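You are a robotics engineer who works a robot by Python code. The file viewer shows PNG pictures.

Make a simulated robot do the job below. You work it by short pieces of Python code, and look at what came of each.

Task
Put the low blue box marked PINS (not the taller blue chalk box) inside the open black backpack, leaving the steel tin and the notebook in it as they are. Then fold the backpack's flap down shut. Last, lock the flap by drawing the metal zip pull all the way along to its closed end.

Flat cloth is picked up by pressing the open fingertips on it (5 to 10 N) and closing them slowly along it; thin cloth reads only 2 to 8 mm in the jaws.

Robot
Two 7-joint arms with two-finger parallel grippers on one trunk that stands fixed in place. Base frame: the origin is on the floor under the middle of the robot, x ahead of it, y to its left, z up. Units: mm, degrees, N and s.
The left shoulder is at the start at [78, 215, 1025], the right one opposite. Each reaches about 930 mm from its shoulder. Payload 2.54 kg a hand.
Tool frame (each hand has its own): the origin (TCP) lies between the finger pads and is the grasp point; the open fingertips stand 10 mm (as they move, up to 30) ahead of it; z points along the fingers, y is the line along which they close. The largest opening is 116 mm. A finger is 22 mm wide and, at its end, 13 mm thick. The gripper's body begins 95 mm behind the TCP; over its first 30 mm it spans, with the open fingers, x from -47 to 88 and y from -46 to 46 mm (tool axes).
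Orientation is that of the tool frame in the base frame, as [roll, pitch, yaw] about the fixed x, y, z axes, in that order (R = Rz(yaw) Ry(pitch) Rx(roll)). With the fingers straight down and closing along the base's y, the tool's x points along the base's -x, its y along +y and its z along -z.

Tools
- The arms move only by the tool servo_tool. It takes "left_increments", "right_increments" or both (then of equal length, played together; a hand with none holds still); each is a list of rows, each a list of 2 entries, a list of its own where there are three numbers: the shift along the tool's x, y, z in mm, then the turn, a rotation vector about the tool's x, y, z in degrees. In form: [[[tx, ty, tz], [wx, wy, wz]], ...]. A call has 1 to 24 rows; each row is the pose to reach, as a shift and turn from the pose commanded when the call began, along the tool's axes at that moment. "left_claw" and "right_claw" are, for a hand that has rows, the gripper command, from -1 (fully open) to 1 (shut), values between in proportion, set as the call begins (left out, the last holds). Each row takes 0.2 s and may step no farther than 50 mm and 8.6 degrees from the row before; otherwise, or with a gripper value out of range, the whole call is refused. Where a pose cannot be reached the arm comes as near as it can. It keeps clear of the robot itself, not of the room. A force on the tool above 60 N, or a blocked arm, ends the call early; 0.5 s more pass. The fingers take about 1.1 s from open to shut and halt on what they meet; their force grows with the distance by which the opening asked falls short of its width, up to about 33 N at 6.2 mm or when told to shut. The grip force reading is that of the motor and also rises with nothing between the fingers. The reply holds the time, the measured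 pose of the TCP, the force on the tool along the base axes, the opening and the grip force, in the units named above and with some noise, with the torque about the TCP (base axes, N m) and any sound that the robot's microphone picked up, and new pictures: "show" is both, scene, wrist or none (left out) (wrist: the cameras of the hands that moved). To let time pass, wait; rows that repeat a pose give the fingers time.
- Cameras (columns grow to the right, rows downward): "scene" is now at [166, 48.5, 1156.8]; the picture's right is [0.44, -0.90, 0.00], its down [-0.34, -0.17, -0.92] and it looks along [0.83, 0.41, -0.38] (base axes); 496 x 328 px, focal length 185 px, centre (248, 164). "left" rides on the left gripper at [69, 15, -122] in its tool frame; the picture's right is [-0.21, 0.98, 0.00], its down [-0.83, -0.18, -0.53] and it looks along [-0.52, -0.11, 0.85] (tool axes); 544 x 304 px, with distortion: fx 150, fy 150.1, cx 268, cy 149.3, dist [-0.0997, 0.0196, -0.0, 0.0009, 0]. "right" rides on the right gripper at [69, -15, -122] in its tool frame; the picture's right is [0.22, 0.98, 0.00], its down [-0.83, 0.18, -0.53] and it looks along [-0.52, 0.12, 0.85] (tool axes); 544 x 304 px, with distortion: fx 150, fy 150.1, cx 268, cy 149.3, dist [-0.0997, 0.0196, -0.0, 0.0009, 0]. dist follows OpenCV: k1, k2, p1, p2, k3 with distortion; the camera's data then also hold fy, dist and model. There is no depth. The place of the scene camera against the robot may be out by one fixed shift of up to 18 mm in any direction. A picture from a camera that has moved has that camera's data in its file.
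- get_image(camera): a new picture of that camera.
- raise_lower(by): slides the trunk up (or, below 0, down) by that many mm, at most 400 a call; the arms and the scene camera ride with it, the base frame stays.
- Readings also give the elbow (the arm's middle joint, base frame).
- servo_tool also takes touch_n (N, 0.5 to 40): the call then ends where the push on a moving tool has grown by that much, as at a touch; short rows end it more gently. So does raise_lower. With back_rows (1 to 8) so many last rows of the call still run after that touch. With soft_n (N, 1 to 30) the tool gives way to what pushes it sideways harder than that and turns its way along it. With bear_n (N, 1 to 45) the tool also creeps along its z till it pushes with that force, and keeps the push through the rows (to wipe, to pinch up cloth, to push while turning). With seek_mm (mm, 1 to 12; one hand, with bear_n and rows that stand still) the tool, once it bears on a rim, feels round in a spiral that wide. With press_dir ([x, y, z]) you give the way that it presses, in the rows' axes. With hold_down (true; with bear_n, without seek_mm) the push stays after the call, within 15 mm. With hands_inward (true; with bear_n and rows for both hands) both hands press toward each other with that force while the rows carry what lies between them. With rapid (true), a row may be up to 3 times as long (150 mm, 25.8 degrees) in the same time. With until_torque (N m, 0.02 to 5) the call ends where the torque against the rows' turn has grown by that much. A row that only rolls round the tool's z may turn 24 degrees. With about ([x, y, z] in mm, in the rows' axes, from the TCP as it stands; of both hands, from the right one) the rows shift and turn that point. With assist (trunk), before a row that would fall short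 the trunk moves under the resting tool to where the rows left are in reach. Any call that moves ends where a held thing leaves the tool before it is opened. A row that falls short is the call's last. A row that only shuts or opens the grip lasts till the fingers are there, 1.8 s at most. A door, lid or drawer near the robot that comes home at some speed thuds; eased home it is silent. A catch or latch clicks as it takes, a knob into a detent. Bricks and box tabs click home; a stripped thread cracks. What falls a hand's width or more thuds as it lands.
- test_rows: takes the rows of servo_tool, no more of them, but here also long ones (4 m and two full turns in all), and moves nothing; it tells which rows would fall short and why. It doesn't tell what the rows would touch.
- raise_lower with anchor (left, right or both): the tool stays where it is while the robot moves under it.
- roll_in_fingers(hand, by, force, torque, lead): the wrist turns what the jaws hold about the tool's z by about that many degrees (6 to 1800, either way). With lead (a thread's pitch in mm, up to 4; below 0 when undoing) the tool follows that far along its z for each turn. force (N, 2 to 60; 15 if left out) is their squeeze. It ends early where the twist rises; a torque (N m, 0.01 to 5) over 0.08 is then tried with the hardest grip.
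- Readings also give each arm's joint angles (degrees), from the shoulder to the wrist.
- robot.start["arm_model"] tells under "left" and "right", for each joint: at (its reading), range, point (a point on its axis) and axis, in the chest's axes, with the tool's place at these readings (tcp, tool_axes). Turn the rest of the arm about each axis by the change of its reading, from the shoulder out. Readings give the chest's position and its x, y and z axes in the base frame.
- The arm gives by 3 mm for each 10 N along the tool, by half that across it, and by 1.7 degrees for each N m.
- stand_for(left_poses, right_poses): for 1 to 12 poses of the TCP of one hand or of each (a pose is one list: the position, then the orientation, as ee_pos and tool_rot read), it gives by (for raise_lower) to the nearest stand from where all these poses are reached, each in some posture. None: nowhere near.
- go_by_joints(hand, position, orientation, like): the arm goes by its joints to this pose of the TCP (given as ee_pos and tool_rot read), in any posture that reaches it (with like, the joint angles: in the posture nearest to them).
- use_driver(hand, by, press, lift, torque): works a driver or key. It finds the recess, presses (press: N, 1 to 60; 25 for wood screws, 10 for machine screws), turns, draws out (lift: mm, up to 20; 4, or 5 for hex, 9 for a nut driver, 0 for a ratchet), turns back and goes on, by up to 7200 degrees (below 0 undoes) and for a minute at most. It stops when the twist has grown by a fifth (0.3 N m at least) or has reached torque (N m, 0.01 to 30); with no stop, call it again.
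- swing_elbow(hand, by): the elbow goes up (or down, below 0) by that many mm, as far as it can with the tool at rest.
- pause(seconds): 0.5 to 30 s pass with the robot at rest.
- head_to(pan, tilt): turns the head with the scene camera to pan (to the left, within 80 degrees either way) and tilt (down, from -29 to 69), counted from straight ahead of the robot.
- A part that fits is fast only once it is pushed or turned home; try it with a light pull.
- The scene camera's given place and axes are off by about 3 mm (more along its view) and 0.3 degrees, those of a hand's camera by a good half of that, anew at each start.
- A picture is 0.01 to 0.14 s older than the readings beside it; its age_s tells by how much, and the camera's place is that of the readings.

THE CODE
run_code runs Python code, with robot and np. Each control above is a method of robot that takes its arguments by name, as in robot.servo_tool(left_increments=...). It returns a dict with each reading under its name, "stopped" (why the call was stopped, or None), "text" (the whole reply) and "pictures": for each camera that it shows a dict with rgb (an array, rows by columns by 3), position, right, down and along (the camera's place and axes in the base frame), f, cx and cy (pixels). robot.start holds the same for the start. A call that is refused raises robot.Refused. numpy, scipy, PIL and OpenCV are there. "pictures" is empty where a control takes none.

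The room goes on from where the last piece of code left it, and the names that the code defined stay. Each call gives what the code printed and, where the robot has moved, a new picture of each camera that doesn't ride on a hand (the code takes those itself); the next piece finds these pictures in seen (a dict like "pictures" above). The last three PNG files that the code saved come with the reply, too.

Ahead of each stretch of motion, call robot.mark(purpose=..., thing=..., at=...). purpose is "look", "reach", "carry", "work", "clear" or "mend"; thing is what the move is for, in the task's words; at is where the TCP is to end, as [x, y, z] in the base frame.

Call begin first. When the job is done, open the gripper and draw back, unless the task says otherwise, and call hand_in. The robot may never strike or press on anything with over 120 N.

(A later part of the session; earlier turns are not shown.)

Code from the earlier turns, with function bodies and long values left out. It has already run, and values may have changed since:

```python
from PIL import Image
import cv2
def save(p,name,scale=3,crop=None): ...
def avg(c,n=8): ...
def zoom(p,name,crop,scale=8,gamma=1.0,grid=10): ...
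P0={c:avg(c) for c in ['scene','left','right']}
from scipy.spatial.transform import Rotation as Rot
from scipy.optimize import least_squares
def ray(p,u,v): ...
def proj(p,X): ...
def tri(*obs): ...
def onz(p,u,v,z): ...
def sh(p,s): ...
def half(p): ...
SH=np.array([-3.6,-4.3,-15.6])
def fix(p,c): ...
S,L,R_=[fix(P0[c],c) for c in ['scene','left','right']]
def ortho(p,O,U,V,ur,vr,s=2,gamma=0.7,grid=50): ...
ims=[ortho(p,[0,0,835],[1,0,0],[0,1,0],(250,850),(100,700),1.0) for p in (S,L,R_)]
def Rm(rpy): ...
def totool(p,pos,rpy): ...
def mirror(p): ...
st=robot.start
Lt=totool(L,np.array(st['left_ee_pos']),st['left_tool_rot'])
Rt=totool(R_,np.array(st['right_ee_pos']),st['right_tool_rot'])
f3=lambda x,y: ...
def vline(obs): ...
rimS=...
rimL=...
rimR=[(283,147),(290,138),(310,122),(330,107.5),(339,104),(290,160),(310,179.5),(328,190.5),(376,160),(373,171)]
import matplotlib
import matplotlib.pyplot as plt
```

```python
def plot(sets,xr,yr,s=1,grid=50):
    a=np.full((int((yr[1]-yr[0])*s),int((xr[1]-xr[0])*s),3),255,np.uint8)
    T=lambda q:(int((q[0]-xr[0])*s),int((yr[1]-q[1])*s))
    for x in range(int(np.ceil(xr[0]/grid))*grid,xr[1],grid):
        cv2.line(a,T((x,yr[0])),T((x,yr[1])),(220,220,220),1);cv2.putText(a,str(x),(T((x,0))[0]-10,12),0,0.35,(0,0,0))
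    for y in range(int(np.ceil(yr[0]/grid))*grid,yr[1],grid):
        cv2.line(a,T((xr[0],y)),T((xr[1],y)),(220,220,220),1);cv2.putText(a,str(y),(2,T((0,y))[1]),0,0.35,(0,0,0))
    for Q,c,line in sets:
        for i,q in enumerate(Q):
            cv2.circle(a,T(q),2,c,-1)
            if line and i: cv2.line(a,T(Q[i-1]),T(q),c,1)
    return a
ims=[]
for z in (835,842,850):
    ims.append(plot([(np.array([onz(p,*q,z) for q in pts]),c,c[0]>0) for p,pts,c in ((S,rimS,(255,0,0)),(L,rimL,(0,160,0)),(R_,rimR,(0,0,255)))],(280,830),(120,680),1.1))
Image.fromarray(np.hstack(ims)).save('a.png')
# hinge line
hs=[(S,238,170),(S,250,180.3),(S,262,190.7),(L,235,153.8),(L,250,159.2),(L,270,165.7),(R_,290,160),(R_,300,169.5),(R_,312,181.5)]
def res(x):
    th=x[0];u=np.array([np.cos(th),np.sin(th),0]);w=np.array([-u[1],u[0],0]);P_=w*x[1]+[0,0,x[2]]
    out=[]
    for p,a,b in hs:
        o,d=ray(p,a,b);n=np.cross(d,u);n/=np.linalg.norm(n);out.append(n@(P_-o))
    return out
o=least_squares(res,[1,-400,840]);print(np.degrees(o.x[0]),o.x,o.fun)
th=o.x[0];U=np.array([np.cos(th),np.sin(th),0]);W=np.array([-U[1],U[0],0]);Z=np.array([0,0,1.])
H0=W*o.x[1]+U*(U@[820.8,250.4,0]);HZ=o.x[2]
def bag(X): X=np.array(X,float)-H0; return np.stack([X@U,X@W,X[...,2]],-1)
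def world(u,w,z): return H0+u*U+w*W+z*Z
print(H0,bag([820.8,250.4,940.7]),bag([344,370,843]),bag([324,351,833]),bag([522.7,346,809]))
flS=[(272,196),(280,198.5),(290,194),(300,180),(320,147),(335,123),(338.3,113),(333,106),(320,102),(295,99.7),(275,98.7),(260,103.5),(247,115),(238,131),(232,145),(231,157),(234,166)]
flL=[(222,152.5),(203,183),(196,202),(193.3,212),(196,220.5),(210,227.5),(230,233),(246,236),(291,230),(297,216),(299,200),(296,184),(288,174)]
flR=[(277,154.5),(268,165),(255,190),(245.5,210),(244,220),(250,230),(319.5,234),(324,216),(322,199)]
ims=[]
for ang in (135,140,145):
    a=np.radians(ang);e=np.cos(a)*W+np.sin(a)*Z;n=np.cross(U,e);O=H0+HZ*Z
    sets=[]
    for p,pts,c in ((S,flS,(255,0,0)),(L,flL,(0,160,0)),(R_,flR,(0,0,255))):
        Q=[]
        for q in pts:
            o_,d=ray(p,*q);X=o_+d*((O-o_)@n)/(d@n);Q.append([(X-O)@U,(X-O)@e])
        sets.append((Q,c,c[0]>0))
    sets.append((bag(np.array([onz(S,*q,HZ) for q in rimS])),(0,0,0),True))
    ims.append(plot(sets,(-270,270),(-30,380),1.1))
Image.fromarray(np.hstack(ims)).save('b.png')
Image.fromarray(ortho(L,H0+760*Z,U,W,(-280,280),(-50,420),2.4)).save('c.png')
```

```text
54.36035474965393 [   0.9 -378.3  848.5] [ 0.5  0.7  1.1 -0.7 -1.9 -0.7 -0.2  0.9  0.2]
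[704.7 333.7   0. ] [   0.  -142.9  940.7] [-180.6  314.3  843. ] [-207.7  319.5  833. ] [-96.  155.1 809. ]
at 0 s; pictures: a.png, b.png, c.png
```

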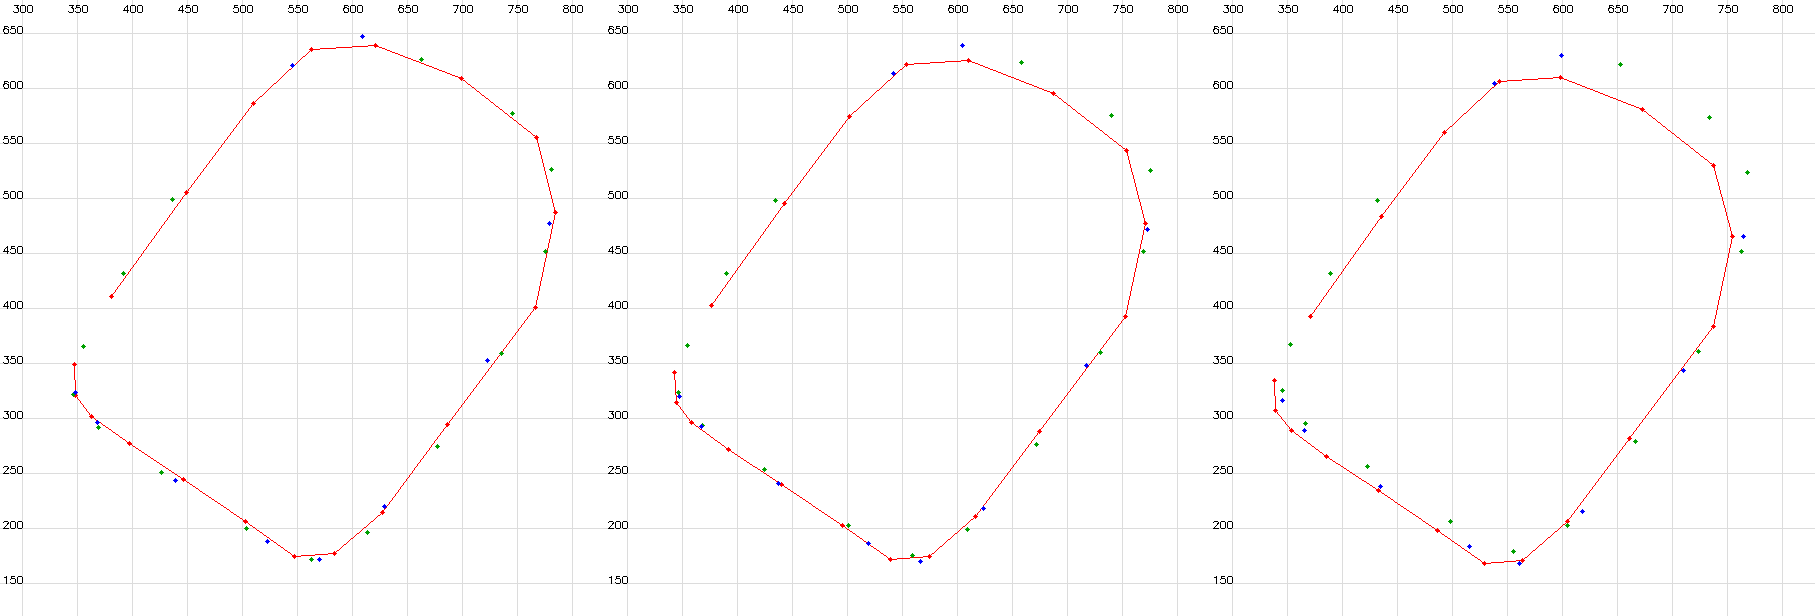

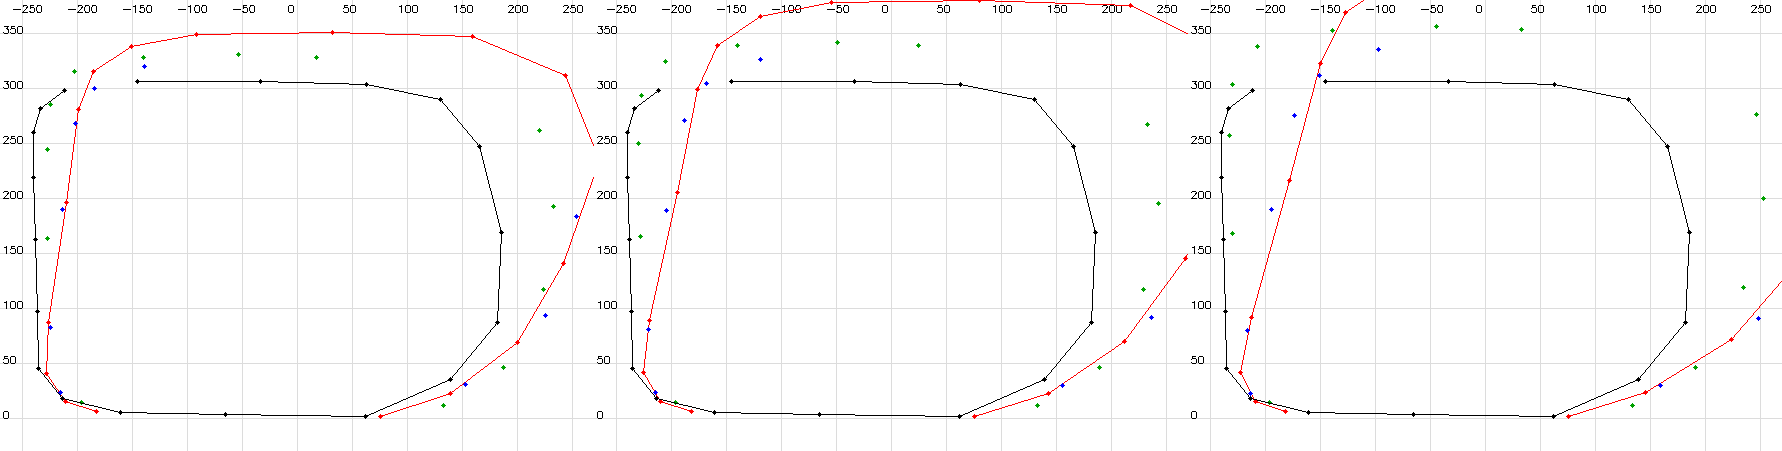

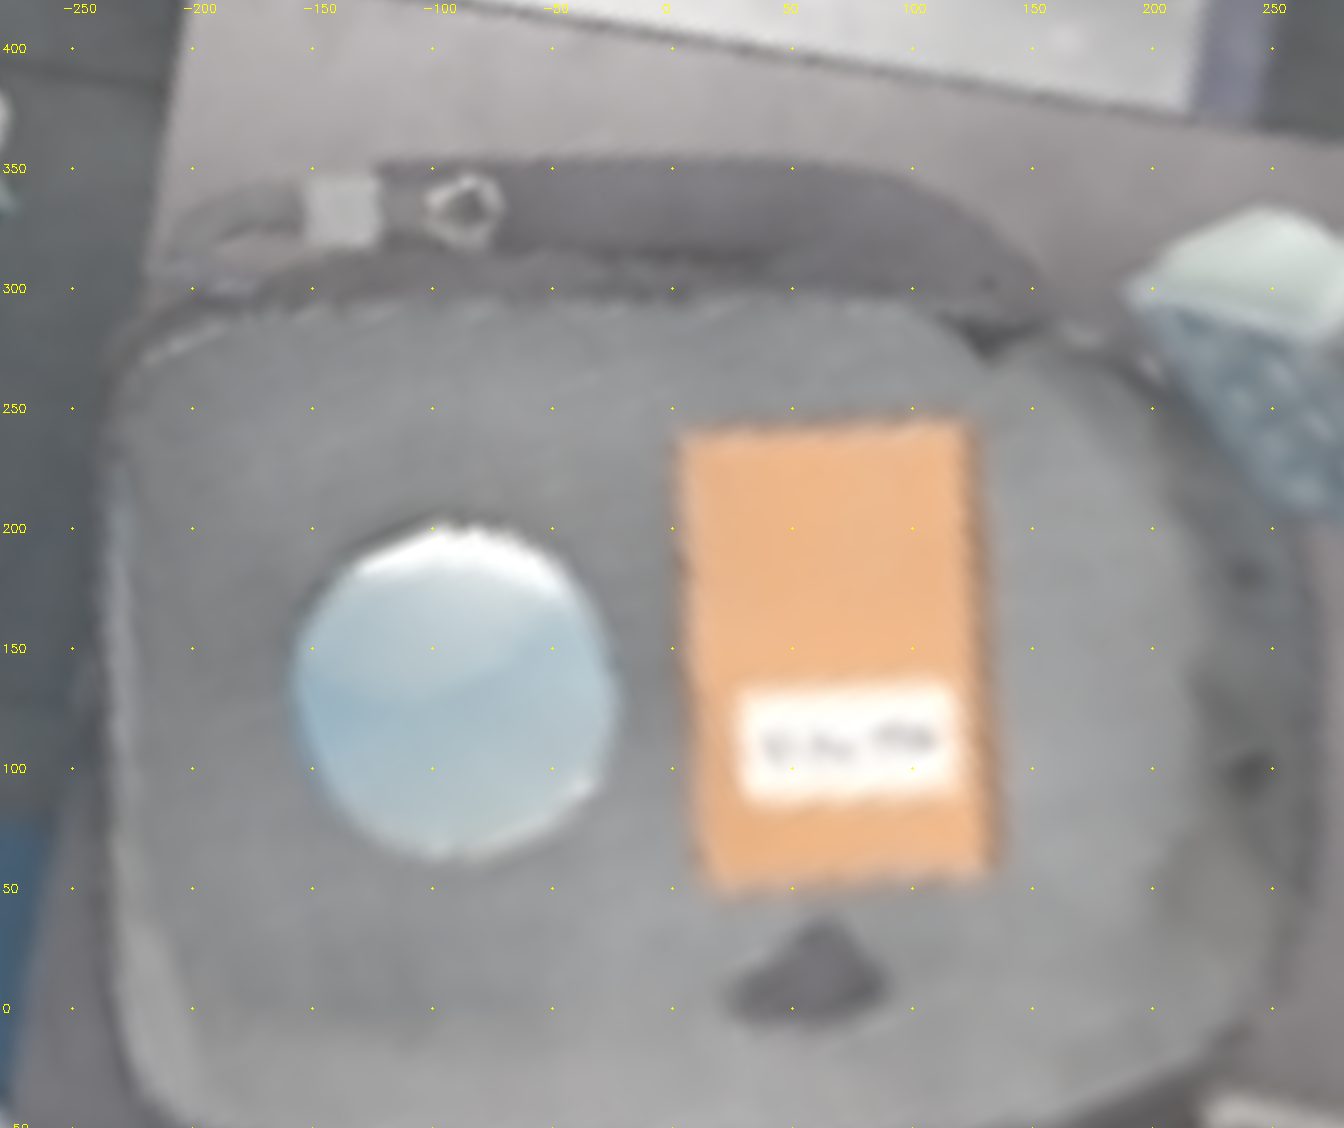

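```python
HZ=842
hp=np.array([onz(p,a,b,HZ) for p,a,b in hs]);print(bag(hp))
H0=H0+W*np.mean(bag(hp)[:,1])
ims=[]
for ang in (120,124,128):
    a=np.radians(ang);e=np.cos(a)*W+np.sin(a)*Z;n=np.cross(U,e);O=H0+HZ*Z
    sets=[]
    for p,pts,c in ((S,flS,(255,0,0)),(L,flL,(0,160,0)),(R_,flR,(0,0,255))):
        Q=[]
        for q in pts:
            o_,d=ray(p,*q);X=o_+d*((O-o_)@n)/(d@n);Q.append([(X-O)@U,(X-O)@e])
        sets.append((Q,c,c[0]>0))
    sets.append((bag(np.array([onz(S,*q,838) for q in rimS])),(0,0,0),True))
    ims.append(plot(sets,(-270,270),(-30,380),1.1))
Image.fromarray(np.hstack(ims)).save('b.png')
AM=robot.start['arm_model']
def fk(hand,q,chest=np.array([47.5,0.1,1024.3])):
    m=AM[hand];R=np.eye(3);t=np.zeros(3);pts=[]
    for i in range(7):
        p=np.array(m['point'][i]);pts.append(R@p+t+chest)
        Ri=Rot.from_rotvec(np.array(m['axis'][i])*np.radians(q[i]-m['at'][i])).as_matrix()
        t=R@(p-Ri@p)+t;R=R@Ri
    return R@np.array(m['tcp'])+t+chest,R@np.array(m['tool_axes']).T,np.array(pts)
def ik(hand,pos,R,q0,chest=np.array([47.5,0.1,1024.3]),w=0.02):
    rg=np.array(AM[hand]['range']);q0=np.clip(q0,rg[:,0]+.5,rg[:,1]-.5)
    def res(q):
        p,Rr,_=fk(hand,q,chest)
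        return np.r_[p-pos,np.degrees(Rot.from_matrix(Rr@R.T).as_rotvec())*4,(q-q0)*w]
    o=least_squares(res,q0,bounds=(rg[:,0],rg[:,1]))
    return o.x,np.linalg.norm(o.fun[:3]),np.linalg.norm(o.fun[3:6])/4
def ori(yaw,tilt,flip=False,side=0):
    # fingers down, camera toward the robot; yaw about z; tilt fingers forward
    R=Rot.from_euler('z',yaw,degrees=True).as_matrix()@Rot.from_euler('x',side,degrees=True).as_matrix()@Rot.from_euler('y',-tilt,degrees=True).as_matrix()@np.diag([-1.,1,-1])
    return R@np.diag([-1.,-1,1]) if flip else R
def rpy(R): return Rot.from_matrix(R).as_euler('xyz',degrees=True)
qR=np.array(st['right_joint angles']);qL=np.array(st['left_joint angles'])
for t in (0,10,15,20,30):
    q,e1,e2=ik('right',np.array([741,-14,777]),ori(18.5,t),np.array([70,7,-50,40,-34,70,-60]));print(t,q,round(e1,1),round(e2,1),fk('right',q)[2][[3,5]].ravel())
    print(robot.stand_for(right_poses=[[741,-14,777,*rpy(ori(18.5,t))]])['text'])
print(H0,bag([741,-14,777]))
```

```text
[[  48.2   -5.3  842. ]
 [ -49.6   -5.1  842. ]
 [-128.5   -4.5  842. ]
 [-139.6   -5.6  842. ]
 [ -65.8   -7.1  842. ]
 [  35.9   -5.6  842. ]
 [-141.1   -2.5  842. ]
 [ -66.5   -1.4  842. ]
 [  37.3   -2.1  842. ]]
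0 [  89.1   -7.8  -91.2   18.5  -89.4   88.1 -172. ] 2.9 0.8 [ 421.5 -147.7 1018.7  735.1  -15.1 1012. ]
by: None
10 [  91.     5.3  -96.2   45.1  -88.7   77.1 -158.4] 0.0 0.0 [ 427.8 -227.7 1028.1  702.2  -27.  1008.4]
by: 0.0
15 [  91.     9.8  -96.3   54.1  -92.4   72.2 -153.1] 0.0 0.0 [ 425.8 -254.9 1028.3  683.3  -33.3 1004. ]
by: 0.0
20 [  90.9   13.5  -96.7   61.5  -96.6   67.5 -148.2] 0.0 0.0 [ 422.5 -277.  1027.6  664.7  -39.5  997.8]
by: 0.0
30 [  90.4   19.3  -98.    73.3 -107.1   58.9 -138. ] 0.0 0.0 [ 414.4 -311.8 1023.7  629.5  -51.3  980.5]
by: 0.0
[708.2 331.1   0. ] [-261.4 -227.8  777. ]
at 0 s; pictures: scene, b.png
```

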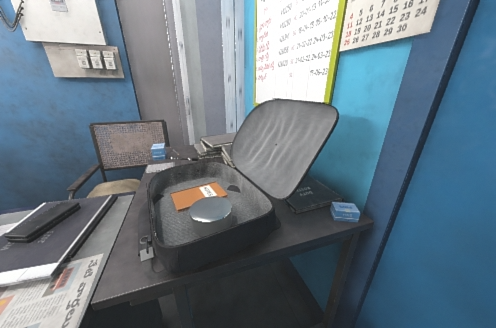

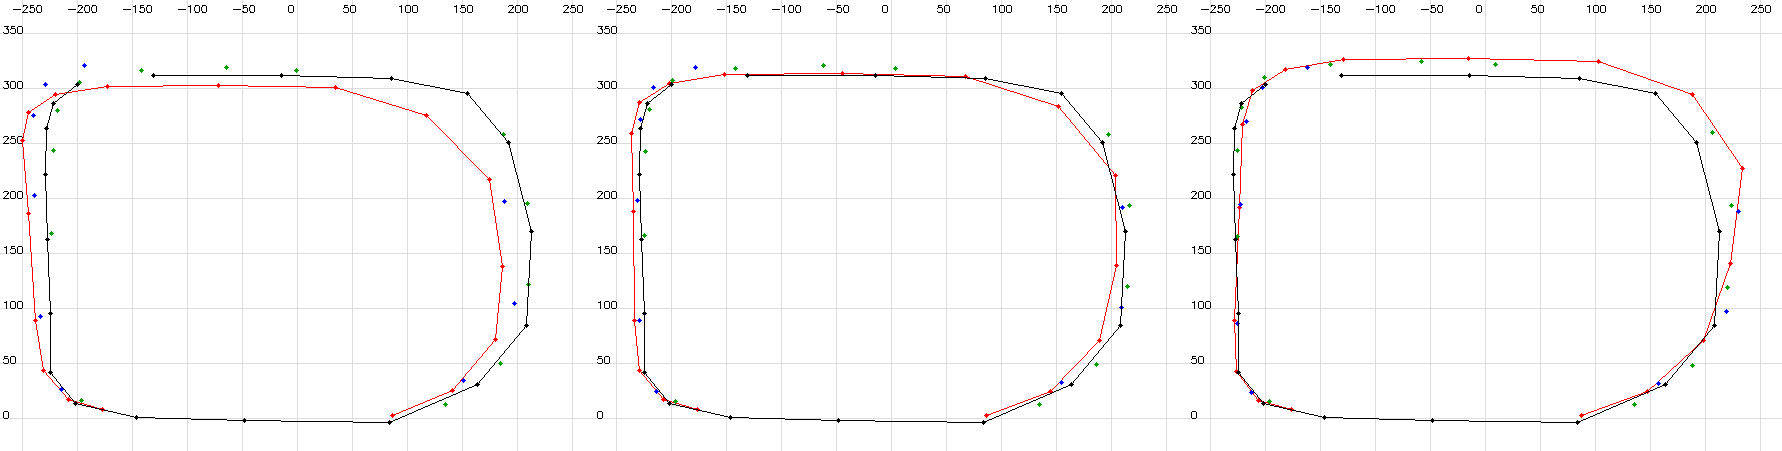

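```python
from scipy.spatial.transform import Slerp
from scipy.interpolate import CubicSpline, PchipInterpolator
last=dict(robot.start)
CMD={h:(np.array(last[h+'_ee_pos'],float),Rm(last[h+'_tool_rot'])) for h in ('left','right')}
def meas(h): return np.array(last[h+'_ee_pos'],float),Rm(last[h+'_tool_rot'])
def claw(w): return float(np.clip(1-2*w/116,-1,1))
def path(start,wps,step=40,astep=7,n=None,ease=True):
    ps=np.array([start[0]]+[w[0] for w in wps],float);Rs=Rot.from_matrix([start[1]]+[w[1] for w in wps])
    d=[max(np.linalg.norm(ps[i+1]-ps[i])/step,np.degrees((Rs[i].inv()*Rs[i+1]).magnitude())/astep,1e-3) for i in range(len(ps)-1)]
    s=np.r_[0,np.cumsum(d)]
    f=PchipInterpolator(s,ps) if len(ps)>2 else (lambda t:ps[0]+np.outer(t/s[-1],ps[1]-ps[0]))
    sl=Slerp(s,Rs)
    if n is None: n=int(np.ceil(s[-1]))+(2 if ease else 0)
    v=np.ones(n)
    if ease and n>=4: v[0]=v[-1]=0.33;v[1]=v[-2]=0.7
    t=np.clip(np.cumsum(v)/v.sum()*s[-1],0,s[-1])
    return list(zip(f(t),sl(t).as_matrix()))
def rows(h,poses,start=None):
    p0,R0=start or CMD[h]
    return [[list(map(float,R0.T@(p-p0))),list(map(float,np.degrees(Rot.from_matrix(R0.T@R).as_rotvec())))] for p,R in poses]
def report(hs):
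    print('t',last['t'],'stopped',last['stopped'],'chest',last.get('chest position'))
    for h in hs:
        print(h,last[h+'_ee_pos'],'bag',bag(last[h+'_ee_pos']),last[h+'_tool_rot'],'F',last[h+'_force'],'T',last[h+'_ft_torque'],'grip',last[h+'_grip_width'],last[h+'_grip_force'],'q',last[h+'_joint angles'],'elbow',last[h+'_elbow'])
    for k in last:
        if k not in robot.start: print(k,last[k])
def go(left=None,right=None,lw=None,rw=None,quiet=False,**kw):
    global last
    a=dict(kw);hs=[]
    for h,ps,w in (('left',left,lw),('right',right,rw)):
        if ps is not None:
            a[h+'_increments']=rows(h,ps);hs.append(h)
            if w is not None: a[h+'_claw']=claw(w)
    last=robot.servo_tool(**a)
    for h,ps in (('left',left),('right',right)):
        if ps is not None:
            CMD[h]=meas(h) if (last['stopped'] or any(k in kw for k in ('soft_n','bear_n'))) else (np.array(ps[-1][0]),ps[-1][1])
            print(h,'err',meas(h)[0]-ps[-1][0],np.degrees(Rot.from_matrix(meas(h)[1]@ps[-1][1].T).as_rotvec()))
    if not quiet: report(hs)
    return last
def test(left=None,right=None):
    a={}
    if left is not None:a['left_increments']=rows('left',left)
    if right is not None:a['right_increments']=rows('right',right)
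    print(robot.test_rows(**a)['text'])
def shot(c,n=6): return fix(avg(c,n),c)
Rg=ori(18.5,18)
pa=path(CMD['right'],[(np.array([560,-20,1040]),ori(12,14)),(np.array([672,-37,880]),Rg)],step=42)
print(len(pa));test(right=pa+[(np.array([741,-14,790]),Rg)])
```

```text
15
every row is in reach
at 0 s; pictures: scene
```

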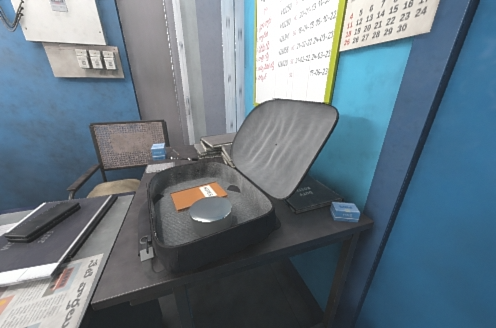

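```python
robot.mark(purpose='reach',thing='low blue box marked PINS',at=[741,-14,790])
go(right=pa,rw=94)
print(last['text'])
R1=shot('right');S1=shot('scene')
zoom(R1,'a.png',(0,0,544,304),3,0.8,20)
zoom(S1,'b.png',(180,0,496,280),4,0.8,20)
```

```text
right err [-1.8 -0.6  1.1] [-0.1  0.1  0.2]
t 3.5 stopped None chest [47.7, 0.1, 1025.1]
right [670.2, -37.6, 881.1] bag [-321.8 -184.   881.1] [-179.9, 17.9, -161.3] F [0.0, 0.2, -0.1] T [0.01, -0.03, 0.01] grip 94.1 0.1 q [108.7, 21.9, -105.5, 80.4, -82.7, 71.1, -141.1] elbow [394.3, -326.8, 1124.6]
right joints allow a turn about the tool's z of [330.0, -30.0]
t: 3.5
left_ee_pos: [352.5, 430.2, 1286.7]
left_tool_rot: [179.8, 0.1, 180.0]
left_force: [0.8, -0.3, 0.0]
left_ft_torque: [0.0, 0.01, -0.02]
left_grip_width: 116.0
left_grip_force: 0.1
left_joint angles: [164.7, -7.9, 114.8, 64.2, 19.0, 115.0, 124.1]
left_elbow: [176.1, 182.6, 1358.0]
right_ee_pos: [670.2, -37.6, 881.1]
right_tool_rot: [-179.9, 17.9, -161.3]
right_force: [0.0, 0.2, -0.1]
right_ft_torque: [0.01, -0.03, 0.01]
right_grip_width: 94.1
right_grip_force: 0.1
right_joint angles: [108.7, 21.9, -105.5, 80.4, -82.7, 71.1, -141.1]
right_elbow: [394.3, -326.8, 1124.6]
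right joints allow a turn about the tool's z of: [330.0, -30.0]
trunk travel left (down, up): [-261.0, 28.0]
chest position: [47.7, 0.1, 1025.1]
chest axes: [[1.0, 0.0, 0.0001], [0.0, 1.0, 0.0], [-0.0001, 0.0, 1.0]]
head pan, tilt: [26.3, 22.4]
at 4 s; pictures: scene, a.png, b.png
```

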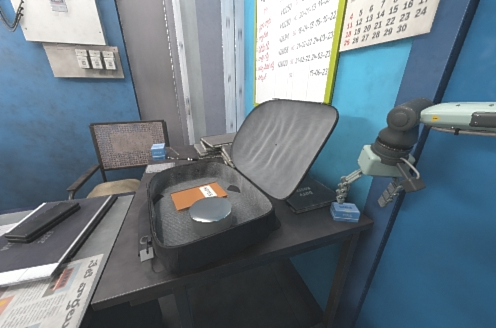

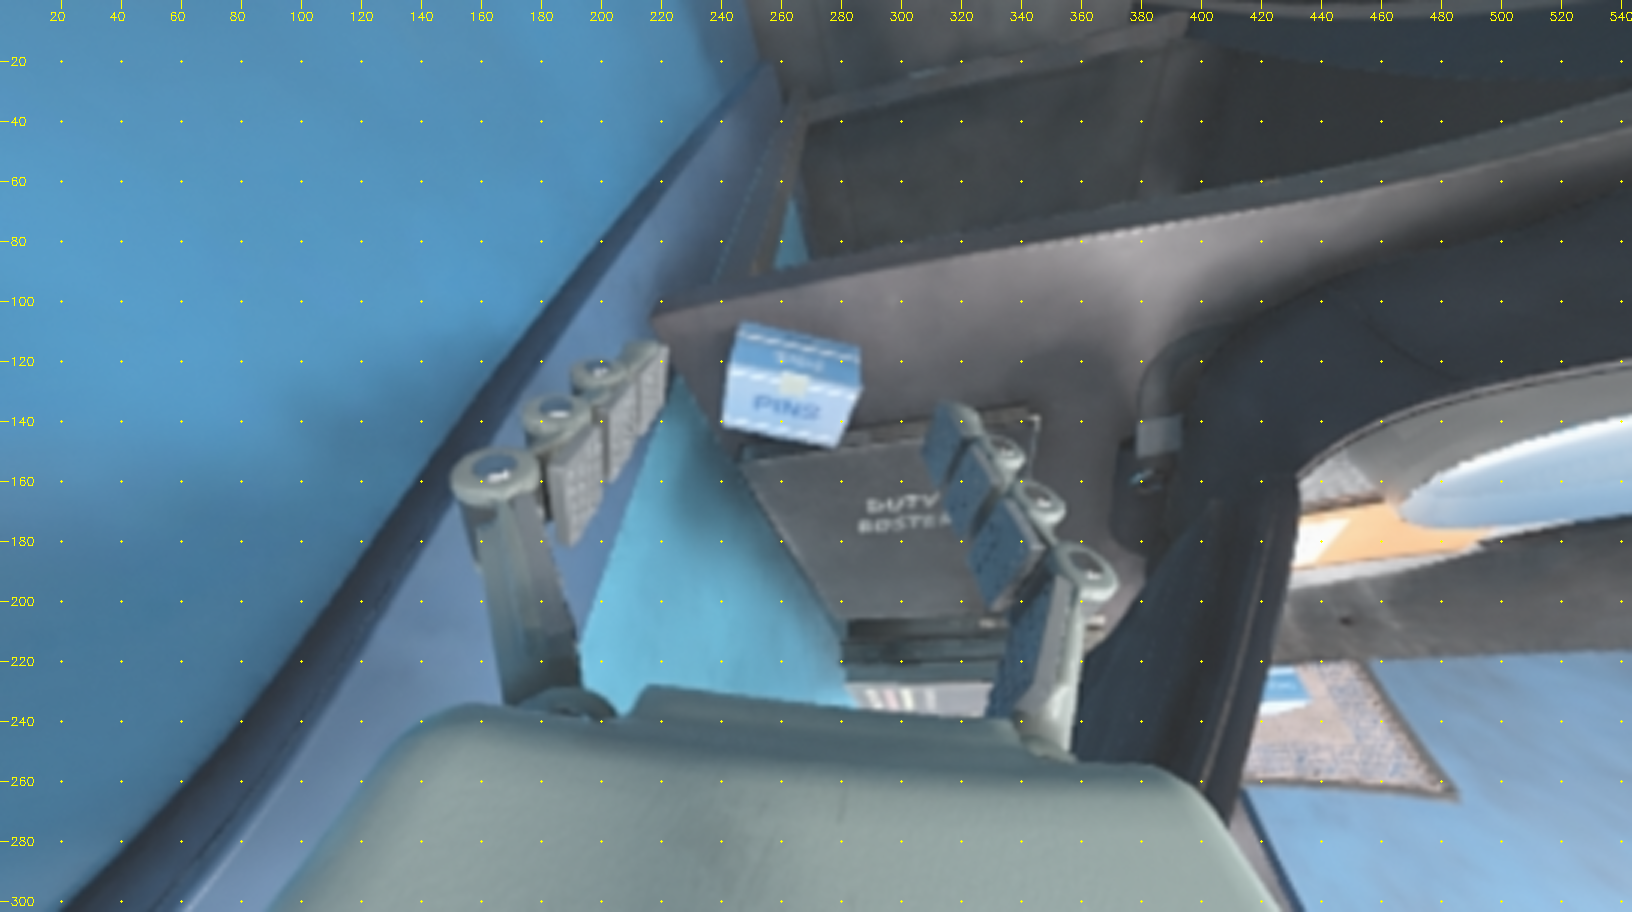

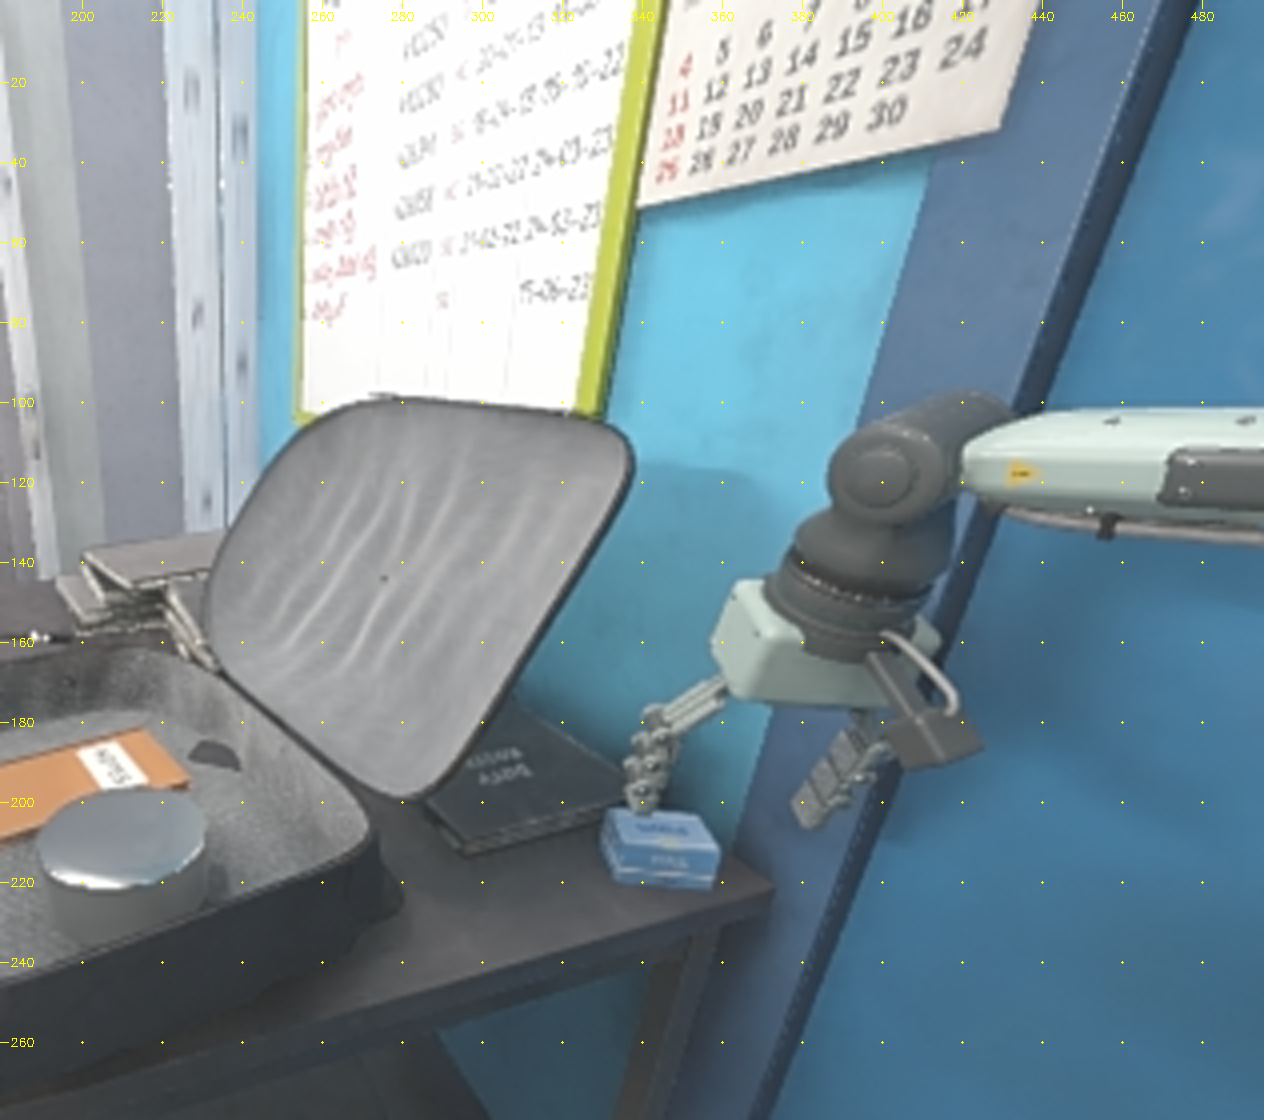

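```python
zoom(R1,'a.png',(210,90,310,170),14,0.9,5)
c=[tri((S,331.3,201.3),(R1,278.7,148.7)),tri((S,353.7,202.7),(R1,240.3,141.3)),tri((S,359.5,211.8),(R1,242.5,120.7)),tri((S,335.3,210.3),(R1,287,129.8)),tri((S,333.5,220.3),(R1,286,115.3)),tri((S,357.5,222),(R1,246.5,106.7)),tri((S,373.5,221),(R1,216,105.5))]
for x in c: print(x)
R1t=totool(R1,*[np.array(last[k]) for k in ('right_ee_pos','right_tool_rot')])
for nm,a,b in [('k3',(492,466),(1090,566)),('k2',(554,407),(1042,498)),('k1',(597,370),(1003,450)),('tip',(668,346),(938,403))]:
    print(nm,tri((R1t,*f3(*b)),(mirror(R1t),*f3(*a))))
```

```text
(array([753.4,  27.3, 793.5]), [array([-0.3, -0.9]), array([-0.2, -1.6])])
(array([779. , -39.3, 791.6]), [array([-0.4, -0.7]), array([-0.3, -1.3])])
(array([736. , -54.4, 788.6]), [array([-0.4, -0.5]), array([-0.5, -1.1])])
(array([708.8,  13.1, 791.6]), [array([-0.5, -0.9]), array([-0.4, -1.8])])
(array([709.8,  12.3, 752.8]), [array([-0.5, -0.9]), array([-0.5, -1.6])])
(array([733.5, -55.4, 752.5]), [array([-0.6, -0.6]), array([-0.7, -1.3])])
(array([ 765.1, -102.8,  748.9]), [array([-0.4, -0.3]), array([-0.4, -0.6])])
k3 (array([  7.9,  65.9, -50.8]), [array([-0. ,  0.2]), array([ 0.1, -0.2])])
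k2 (array([  8.4,  64.7, -26.1]), [array([-0.,  0.]), array([-0., -0.])])
k1 (array([ 6.4, 65. ,  1.8]), [array([-0.,  0.]), array([ 0. , -0.1])])
tip (array([ 3.4, 52.6, 36.9]), [array([ 0. , -0.2]), array([-0. ,  0.2])])
at 4 s; pictures: a.png
```

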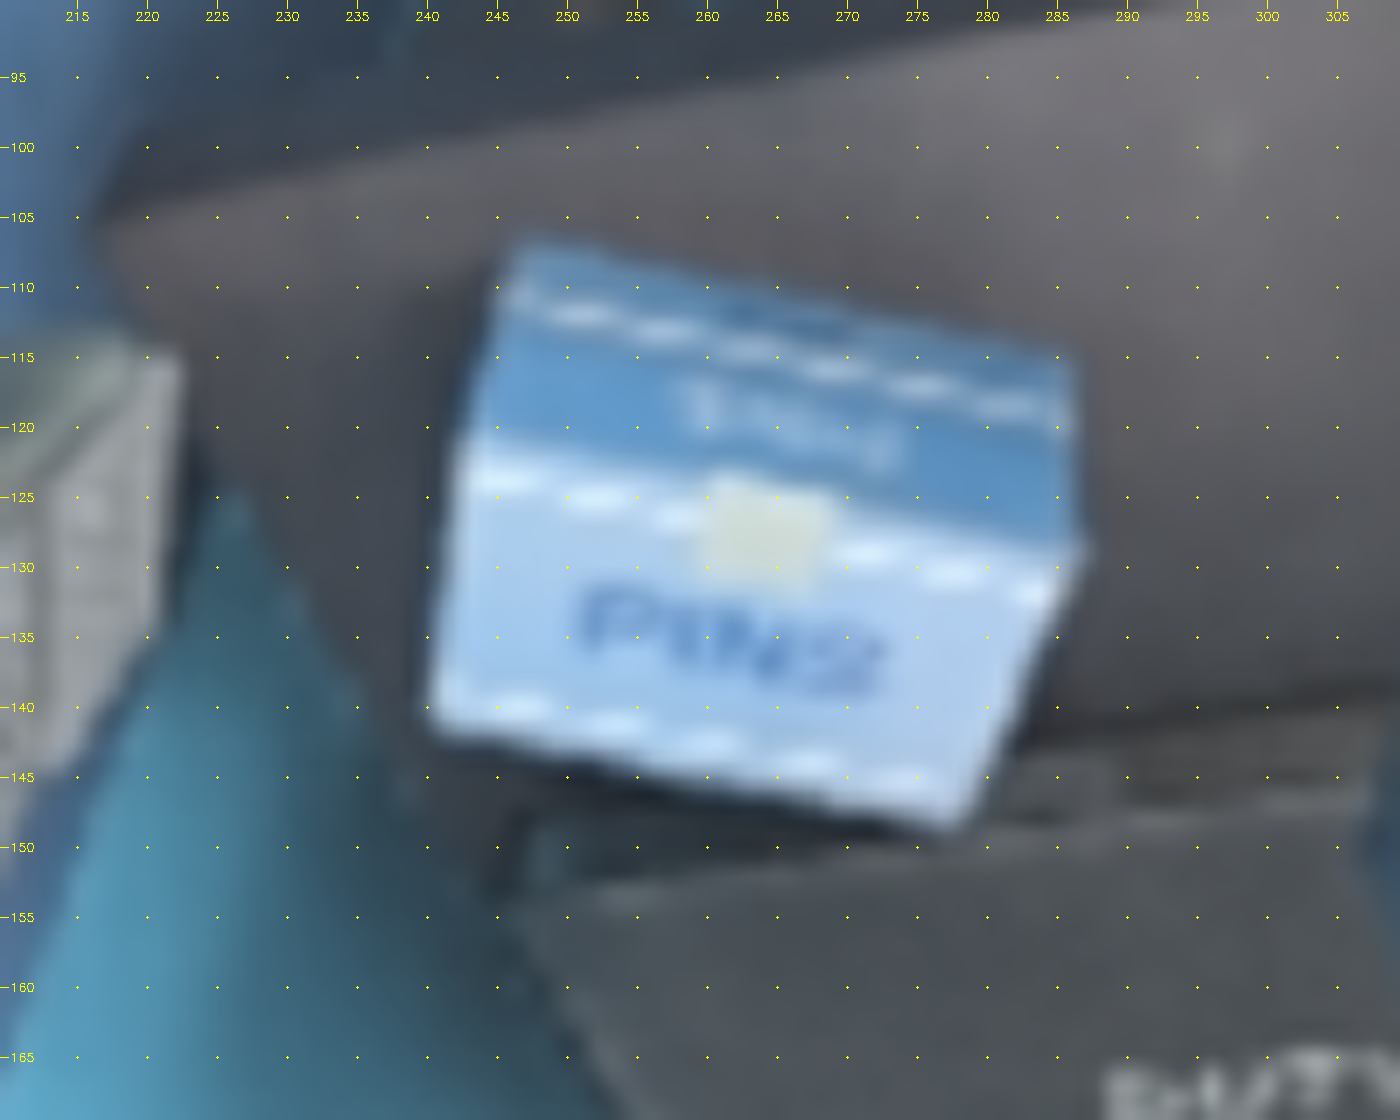

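```python
Rg=ori(20,17)
G=np.array([740.5,-14.6,788])
robot.mark(purpose='reach',thing='low blue box marked PINS',at=list(G))
go(right=path(CMD['right'],[(G-50*Rg[:,2],Rg),(G,Rg)],step=22))
R2=shot('right',3)
zoom(R2,'a.png',(140,60,400,260),5,0.8,20)
```

```text
right err [-0.4  0.5 -1.1] [-0.   0.  -0.1]
t 5.5 stopped None chest [47.8, 0.1, 1025.1]
right [740.1, -14.1, 786.9] bag [-262.  -227.1  786.9] [-180.0, 17.0, -160.1] F [0.1, 0.4, -0.5] T [0.01, 0.02, 0.04] grip 94.1 0.1 q [96.7, 10.9, -106.1, 57.9, -84.3, 65.8, -152.6] elbow [424.1, -262.4, 1061.1]
right joints allow a turn about the tool's z of [330.0, -20.0]
at 5 s; pictures: scene, a.png
```

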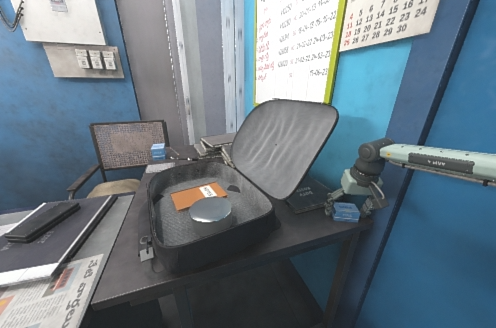

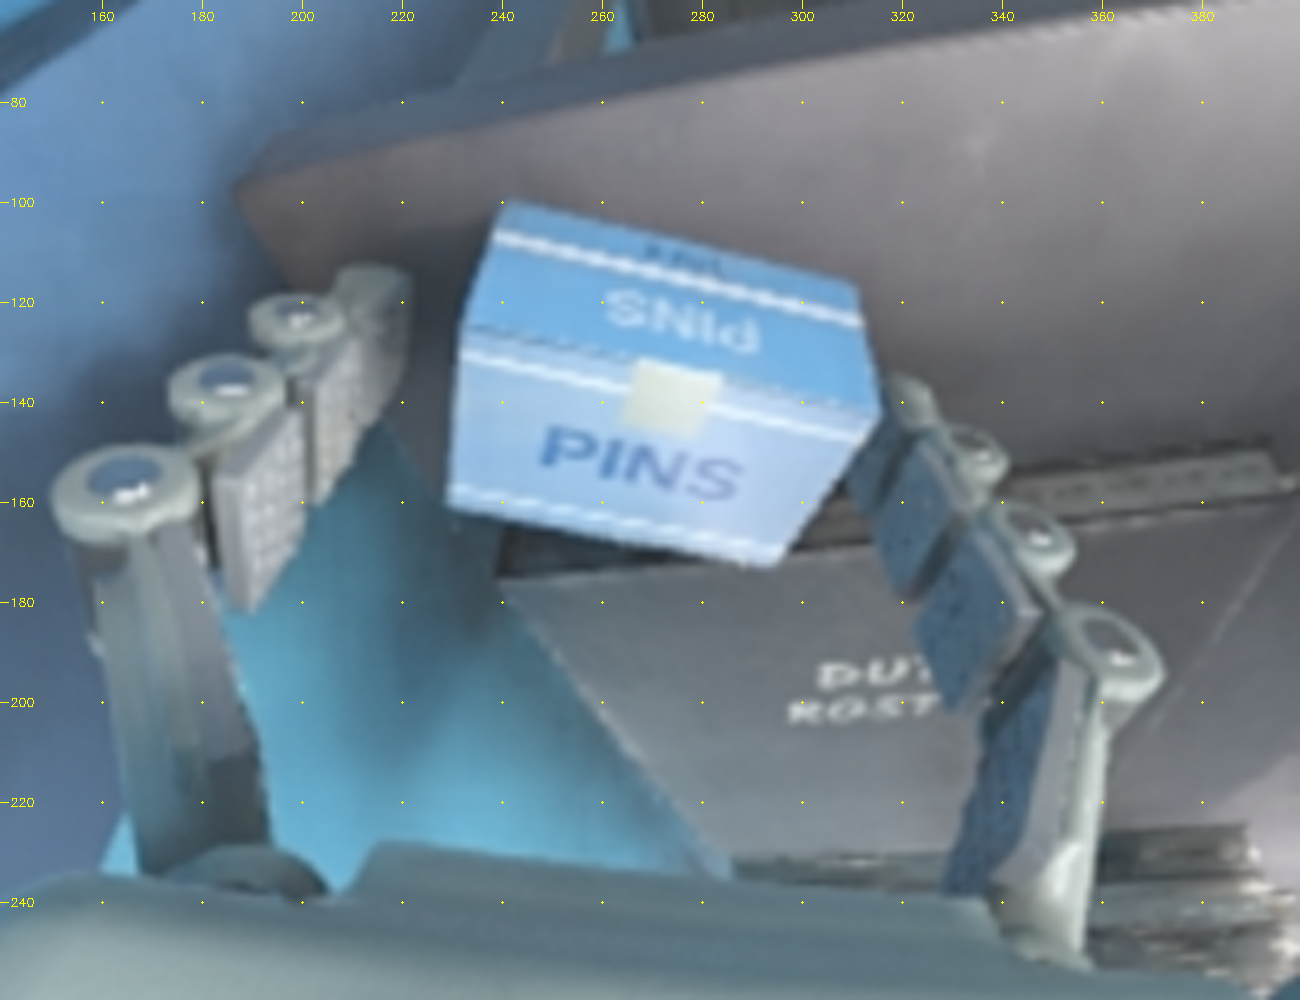

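```python
c=[tri((R2,295,173),(R1,278.7,148.7)),tri((R2,229,160.5),(R1,240.3,141.3)),tri((R2,232,123.5),(R1,242.5,120.7)),tri((R2,316,141.5),(R1,287,129.8)),tri((R2,310.5,116),(R1,286,115.3)),tri((R2,241,99.7),(R1,246.5,106.7))]
for x in c: print(x)
go(right=[CMD['right']],rw=66)
Rp=ori(-8,17)
B=world(-138,250,0)
pb=path(CMD['right'],[(np.array([715,-22,850]),Rg),(np.array([590,40,915]),ori(14,17)),(np.array([470,240,925]),ori(0,17)),(B+[-4,0,905],Rp)],step=40)
print(len(pb),B);test(right=pb+[(B+[-4,0,795],Rp)])
print(bag(np.array([p for p,_ in pb])))
```

```text
(array([753.8,  28.3, 796.3]), [array([-0.2,  0.2]), array([ 0.1, -0.1])])
(array([781.7, -37.2, 791.7]), [array([-0.3, -0.1]), array([0.2, 0.1])])
(array([756.1, -49.3, 766.3]), [array([0.1, 0.5]), array([-0.1, -0.3])])
(array([709.4,  14.6, 793.2]), [array([-0.3,  0.9]), array([ 0.1, -0.5])])
(array([705.4,   9.9, 764.2]), [array([ 0., -0.]), array([-0.,  0.])])
(array([740.7, -51.6, 743.9]), [array([-0.7,  0.2]), array([ 0.4, -0.1])])
right err [0.2 0.  0.1] [ 0.  -0.1 -0.1]
t 6.9 stopped None chest [47.5, 0.1, 1025.2]
right [740.7, -14.6, 788.1] bag [-262.  -227.9  788.1] [180.0, 17.1, -160.1] F [-0.3, 0.1, 2.2] T [0.0, 0.0, 0.01] grip 70.3 18.9 q [96.8, 10.9, -106.1, 58.0, -84.2, 65.8, -152.6] elbow [422.8, -261.2, 1060.0]
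left_mean force [0.24, 0.02, 0.18]
right_mean force [-0.03, 0.02, 0.7]
right joints allow a turn about the tool's z of [330.0, -20.0]
17 [424.6 364.6   0. ]
right hand would fall short: row 14, 15, 16, 17, 18 (row 14: joint 2 at its end (1 is at the shoulder); short by 12.0 mm and 0.0 degrees; no clear posture reaches the last pose from here; it does with the tool turned by [23.0, 18.0, 6.0] degrees about the base axes; with assist the robot looks for a place from which the rows are in reach)
[[-266.6 -226.5  801.8]
 [-275.2 -220.7  829.1]
 [-286.4 -205.5  857.3]
 [-296.1 -175.9  879.8]
 [-303.  -136.5  898.5]
 [-306.   -95.7  911.2]
 [-304.   -60.9  916.2]
 [-295.5  -26.   919. ]
 [-281.5   10.5  921.3]
 [-263.8   47.8  923.1]
 [-244.    84.9  924.3]
 [-223.9  120.8  924.9]
 [-204.7  154.9  924.6]
 [-184.7  188.   920.5]
 [-163.4  220.5  913.6]
 [-147.9  242.9  907.8]
 [-140.3  253.3  905. ]]
at 7 s; pictures: scene
```

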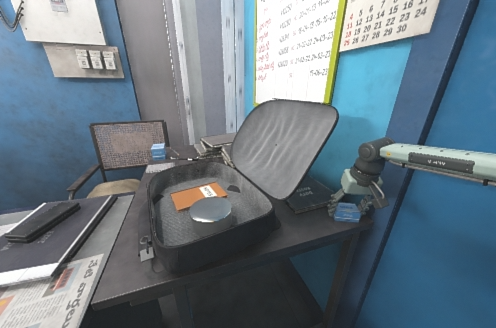

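```python
print(bag(np.array([onz(S,*q,757) for q in [(163,240),(161,200),(163,188),(180,181),(210,177),(240,190),(250,205),(256,216)]])))
def walld(q):
    u,w=q[...,0],q[...,1];r=55
    dx=(-220+r)-u; dy=np.abs(w-155)-(150-r)
    return r-(np.hypot(np.maximum(dx,0),np.maximum(dy,0))+np.minimum(np.maximum(dx,dy),0))
def clear(u,w,yaw):
    an=np.radians(yaw-54.36);a=np.array([np.cos(an),np.sin(an)]);b=np.array([-a[1],a[0]])
    low=[(i,j) for i in (-23,23) for j in np.linspace(-36,36,9)]+[(i,j) for i in (-12,13) for j in (-56,56)]+[(i,j) for i in (-17,6) for j in (-63,63)]
    hi=[(i,j) for i in (-30,-7) for j in (-66,66)]
    f=lambda l:np.array([u,w])+np.array(l)@np.array([a,b])
    return min(walld(f(low+hi)).min(),(np.linalg.norm(f(low)-[-96,159.5],axis=1)-63).min(),(3-f(low)[:,0]).min())
for side,wr in (('R',range(30,160,3)),('L',range(160,290,3))):
    for yaw in range(-50,160,15):
        best=max((clear(u,w,yaw),u,w) for u in range(-200,-20,3) for w in wr)
        if best[0]>3:
            Rq=ori(yaw,17);p=world(best[1],best[2],795)
            q,e1,e2=ik('right',p,Rq,np.array(last['right_joint angles']))
            print(side,yaw,np.round(best,1),q,round(e1,1),round(e2,1),end=' ')
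            test(right=pb[:9]+[(p+[0,0,110],Rq),(p,Rq)])
```

```text
[  89.   -23.   -90.    47.6 -108.5   80.3  -89.3] 37.8 9.5 right hand would fall short: row 10, 11 (row 10: joint 2 at its end (1 is at the shoulder); short by 69.0 mm and 10.0 degrees; no clear posture reaches the last pose from here; it does with the tool turned by [27.0, -10.0, 9.0] degrees about the base axes; with assist the robot looks for a place from which the rows are in reach)
R -5 [ 13.7 -68.   60. ] [  88.8  -23.   -90.    47.2 -108.1   76.8 -104. ] 34.1 8.5 right hand would fall short: row 10, 11 (row 10: joint 2 at its end (1 is at the shoulder); short by 68.0 mm and 4.0 degrees; no clear posture reaches the last pose from here; it does with the tool turned by [29.0, -2.0, 9.0] degrees about the base axes; with assist the robot looks for a place from which the rows are in reach)
R 10 [  8.8 -56.   63. ] [  88.5  -23.   -90.    46.1 -106.6   72.9 -119.6] 32.8 8.0 right hand would fall short: row 10, 11 (row 10: joint 2 at its end (1 is at the shoulder); short by 69.0 mm and 0.0 degrees; no clear posture reaches the last pose from here; it does with the tool turned by [24.0, -17.0, 6.0] degrees about the base axes; with assist the robot looks for a place from which the rows are in reach)
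R 25 [  5.9 -44.   69. ] [  88.3  -23.   -90.    44.9 -103.8   69.1 -135.6] 33.2 7.9 right hand would fall short: row 10, 11 (row 10: joint 2 at its end (1 is at the shoulder); short by 72.0 mm and 5.0 degrees; no clear posture reaches the last pose from here; it does with the tool turned by [27.0, -11.0, 6.0] degrees about the base axes; with assist the robot looks for a place from which the rows are in reach)
R 40 [  3.8 -32.   72. ] [  88.1  -23.   -90.    42.9  -99.9   65.8 -152.8] 35.5 8.3 right hand would fall short: row 10, 11 (row 10: joint 2 at its end (1 is at the shoulder); short by 76.0 mm and 9.0 degrees; no clear posture reaches the last pose from here; it does with the tool turned by [19.0, -23.0, 0.0] degrees about the base axes; with assist the robot looks for a place from which the rows are in reach)
R 55 [   4. -185.  114.] [  99.8   -9.1 -101.8   77.4  -86.6   64.7 -147.8] 0.0 0.0 every row is in reach
R 70 [   5. -167.   84.] [  91.7   -7.9  -93.1   69.4  -89.9   70.5 -172. ] 1.1 0.5 right hand would fall short: row 10, 11 (row 10: joint 7 at its end (1 is at the shoulder); short by 3.0 mm and 2.0 degrees; another posture of the arm reaches the last pose; with assist the robot looks for a place from which the rows are in reach)
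R 85 [   3.9 -155.    81. ] [  96.6   -6.7  -99.9   76.6  -90.    61.9 -172. ] 22.1 11.4 right hand would fall short: row 10, 11 (row 10: joint 7 at its end (1 is at the shoulder); short by 32.0 mm and 17.0 degrees; another posture of the arm reaches the last pose; with assist the robot looks for a place from which the rows are in reach)
R 100 [   5.4 -146.    78. ] [ 105.    -7.2 -110.8   83.8  -90.    48.  -172. ] 38.7 21.8 right hand would fall short: row 10, 11 (row 10: joint 7 at its end (1 is at the shoulder); short by 53.0 mm and 32.0 degrees; another posture of the arm reaches the last pose; with assist the robot looks for a place from which the rows are in reach)
R 115 [   8.5 -134.    72. ] [ 120.6  -14.7 -132.5   90.   -90.    17.4 -172. ] 50.2 31.0 right hand would fall short: row 10, 11 (row 10: joint 7 at its end (1 is at the shoulder); short by 71.0 mm and 48.0 degrees; another posture of the arm reaches the last pose; with assist the robot looks for a place from which the rows are in reach)
R 130 [  14.1 -134.    66. ] [ 120.7  -22.  -147.    63.4 -164.   -47.4 -104.5] 40.8 17.2 right hand would fall short: row 10, 11 (row 10: joint 7 at its end (1 is at the shoulder); short by 82.0 mm and 63.0 degrees; no clear posture reaches the last pose from here; it does with the tool turned by [9.0, -11.0, -4.0] degrees about the base axes; with assist the robot looks for a place from which the rows are in reach)
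R 145 [ 18.3 -80.   54. ] [ 113.1  -23.  -147.    50.8 -164.   -52.8 -118.6] 56.8 24.9 right hand would fall short: row 10, 11 (row 10: joint 7 at its end (1 is at the shoulder); short by 121.0 mm and 80.0 degrees; no clear posture reaches the last pose from here; with assist the robot looks for a place from which the rows are in reach)
L -50 [  7.9 -71.  250. ] [  89.3  -23.   -90.    67.4 -103.1   79.3  -40.9] 94.7 23.8 right hand would fall short: row 10, 11 (row 10: joint 2 at its end (1 is at the shoulder); short by 169.0 mm and 31.0 degrees; no clear posture reaches the last pose from here; with assist the robot looks for a place from which the rows are in reach)
L -35 [  13.7 -110.   259. ] [  89.3  -23.   -90.    72.1 -105.    82.1  -51.2] 74.4 18.9 right hand would fall short: row 10, 11 (row 10: joint 2 at its end (1 is at the shoulder); short by 138.0 mm and 20.0 degrees; no clear posture reaches the last pose from here; with assist the robot looks for a place from which the rows are in reach)
L -20 [   9.3 -137.   247. ] [  89.1  -23.   -90.    74.1 -106.9   84.4  -64. ] 52.5 13.4 right hand would fall short: row 10, 11 (row 10: joint 2 at its end (1 is at the shoulder); short by 102.0 mm and 10.0 degrees; no clear posture reaches the last pose from here; it does with the tool turned by [26.0, 13.0, 6.0] degrees about the base axes; with assist the robot looks for a place from which the rows are in reach)
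L -5 [   4.9 -143.   238. ] [  88.8  -23.   -90.    74.2 -108.4   83.8  -78.3] 39.1 9.9 right hand would fall short: row 10, 11 (row 10: joint 2 at its end (1 is at the shoulder); short by 79.0 mm and 3.0 degrees; no clear posture reaches the last pose from here; it does with the tool turned by [22.0, 19.0, 6.0] degrees about the base axes; with assist the robot looks for a place from which the rows are in reach)
L 55 [   3.1 -185.   163. ] [ 100.6  -13.4 -101.4   78.8  -87.6   65.  -141.8] 0.0 0.0 every row is in reach
L 85 [  3.7 -41.  244. ] [  88.4  -23.   -92.5   63.   -97.3   58.9 -172. ] 54.5 13.8 right hand would fall short: row 10, 11 (row 10: joint 2 at its end (1 is at the shoulder); short by 110.0 mm and 25.0 degrees; no clear posture reaches the last pose from here; it does with the tool turned by [30.0, -3.0, 0.0] degrees about the base axes; with assist the robot looks for a place from which the rows are in reach)
L 100 [  6.7 -53.  247. ] [  93.5  -23.   -98.3   69.   -96.6   54.4 -172. ] 53.7 19.9 right hand would fall short: row 10, 11 (row 10: joint 2, 7 at its end (1 is at the shoulder); short by 100.0 mm and 28.0 degrees; no clear posture reaches the last pose from here; it does with the tool turned by [24.0, -16.0, -6.0] degrees about the base axes; with assist the robot looks for a place from which the rows are in reach)
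L 115 [ 10.2 -68.  256. ] [ 101.   -23.  -105.8   76.7  -96.2   45.3 -172. ] 56.7 27.3 right hand would fall short: row 10, 11 (row 10: joint 7 at its end (1 is at the shoulder); short by 125.0 mm and 41.0 degrees; no clear posture reaches the last pose from here; it does with the tool turned by [28.0, -9.0, -6.0] degrees about the base axes; with assist the robot looks for a place from which the rows are in reach)
L 130 [ 14.8 -77.  259. ] [ 111.   -23.  -116.3   84.9  -99.4   27.9 -172. ] 63.3 34.5 right hand would fall short: row 10, 11 (row 10: joint 7 at its end (1 is at the shoulder); short by 144.0 mm and 55.0 degrees; no clear posture reaches the last pose from here; it does with the tool turned by [29.0, -2.0, -6.0] degrees about the base axes; with assist the robot looks for a place from which the rows are in reach)
L 145 [  16.9 -128.   262. ] [ 124.3  -23.  -128.2   95.4 -107.8    4.  -172. ] 61.3 36.0 right hand would fall short: row 10, 11 (row 10: joint 7 at its end (1 is at the shoulder); short by 144.0 mm and 67.0 degrees; no clear posture reaches the last pose from here; it does with the tool turned by [24.0, -16.0, -9.0] degrees about the base axes; with assist the robot looks for a place from which the rows are in reach)
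at 7 s; pictures: scene
```

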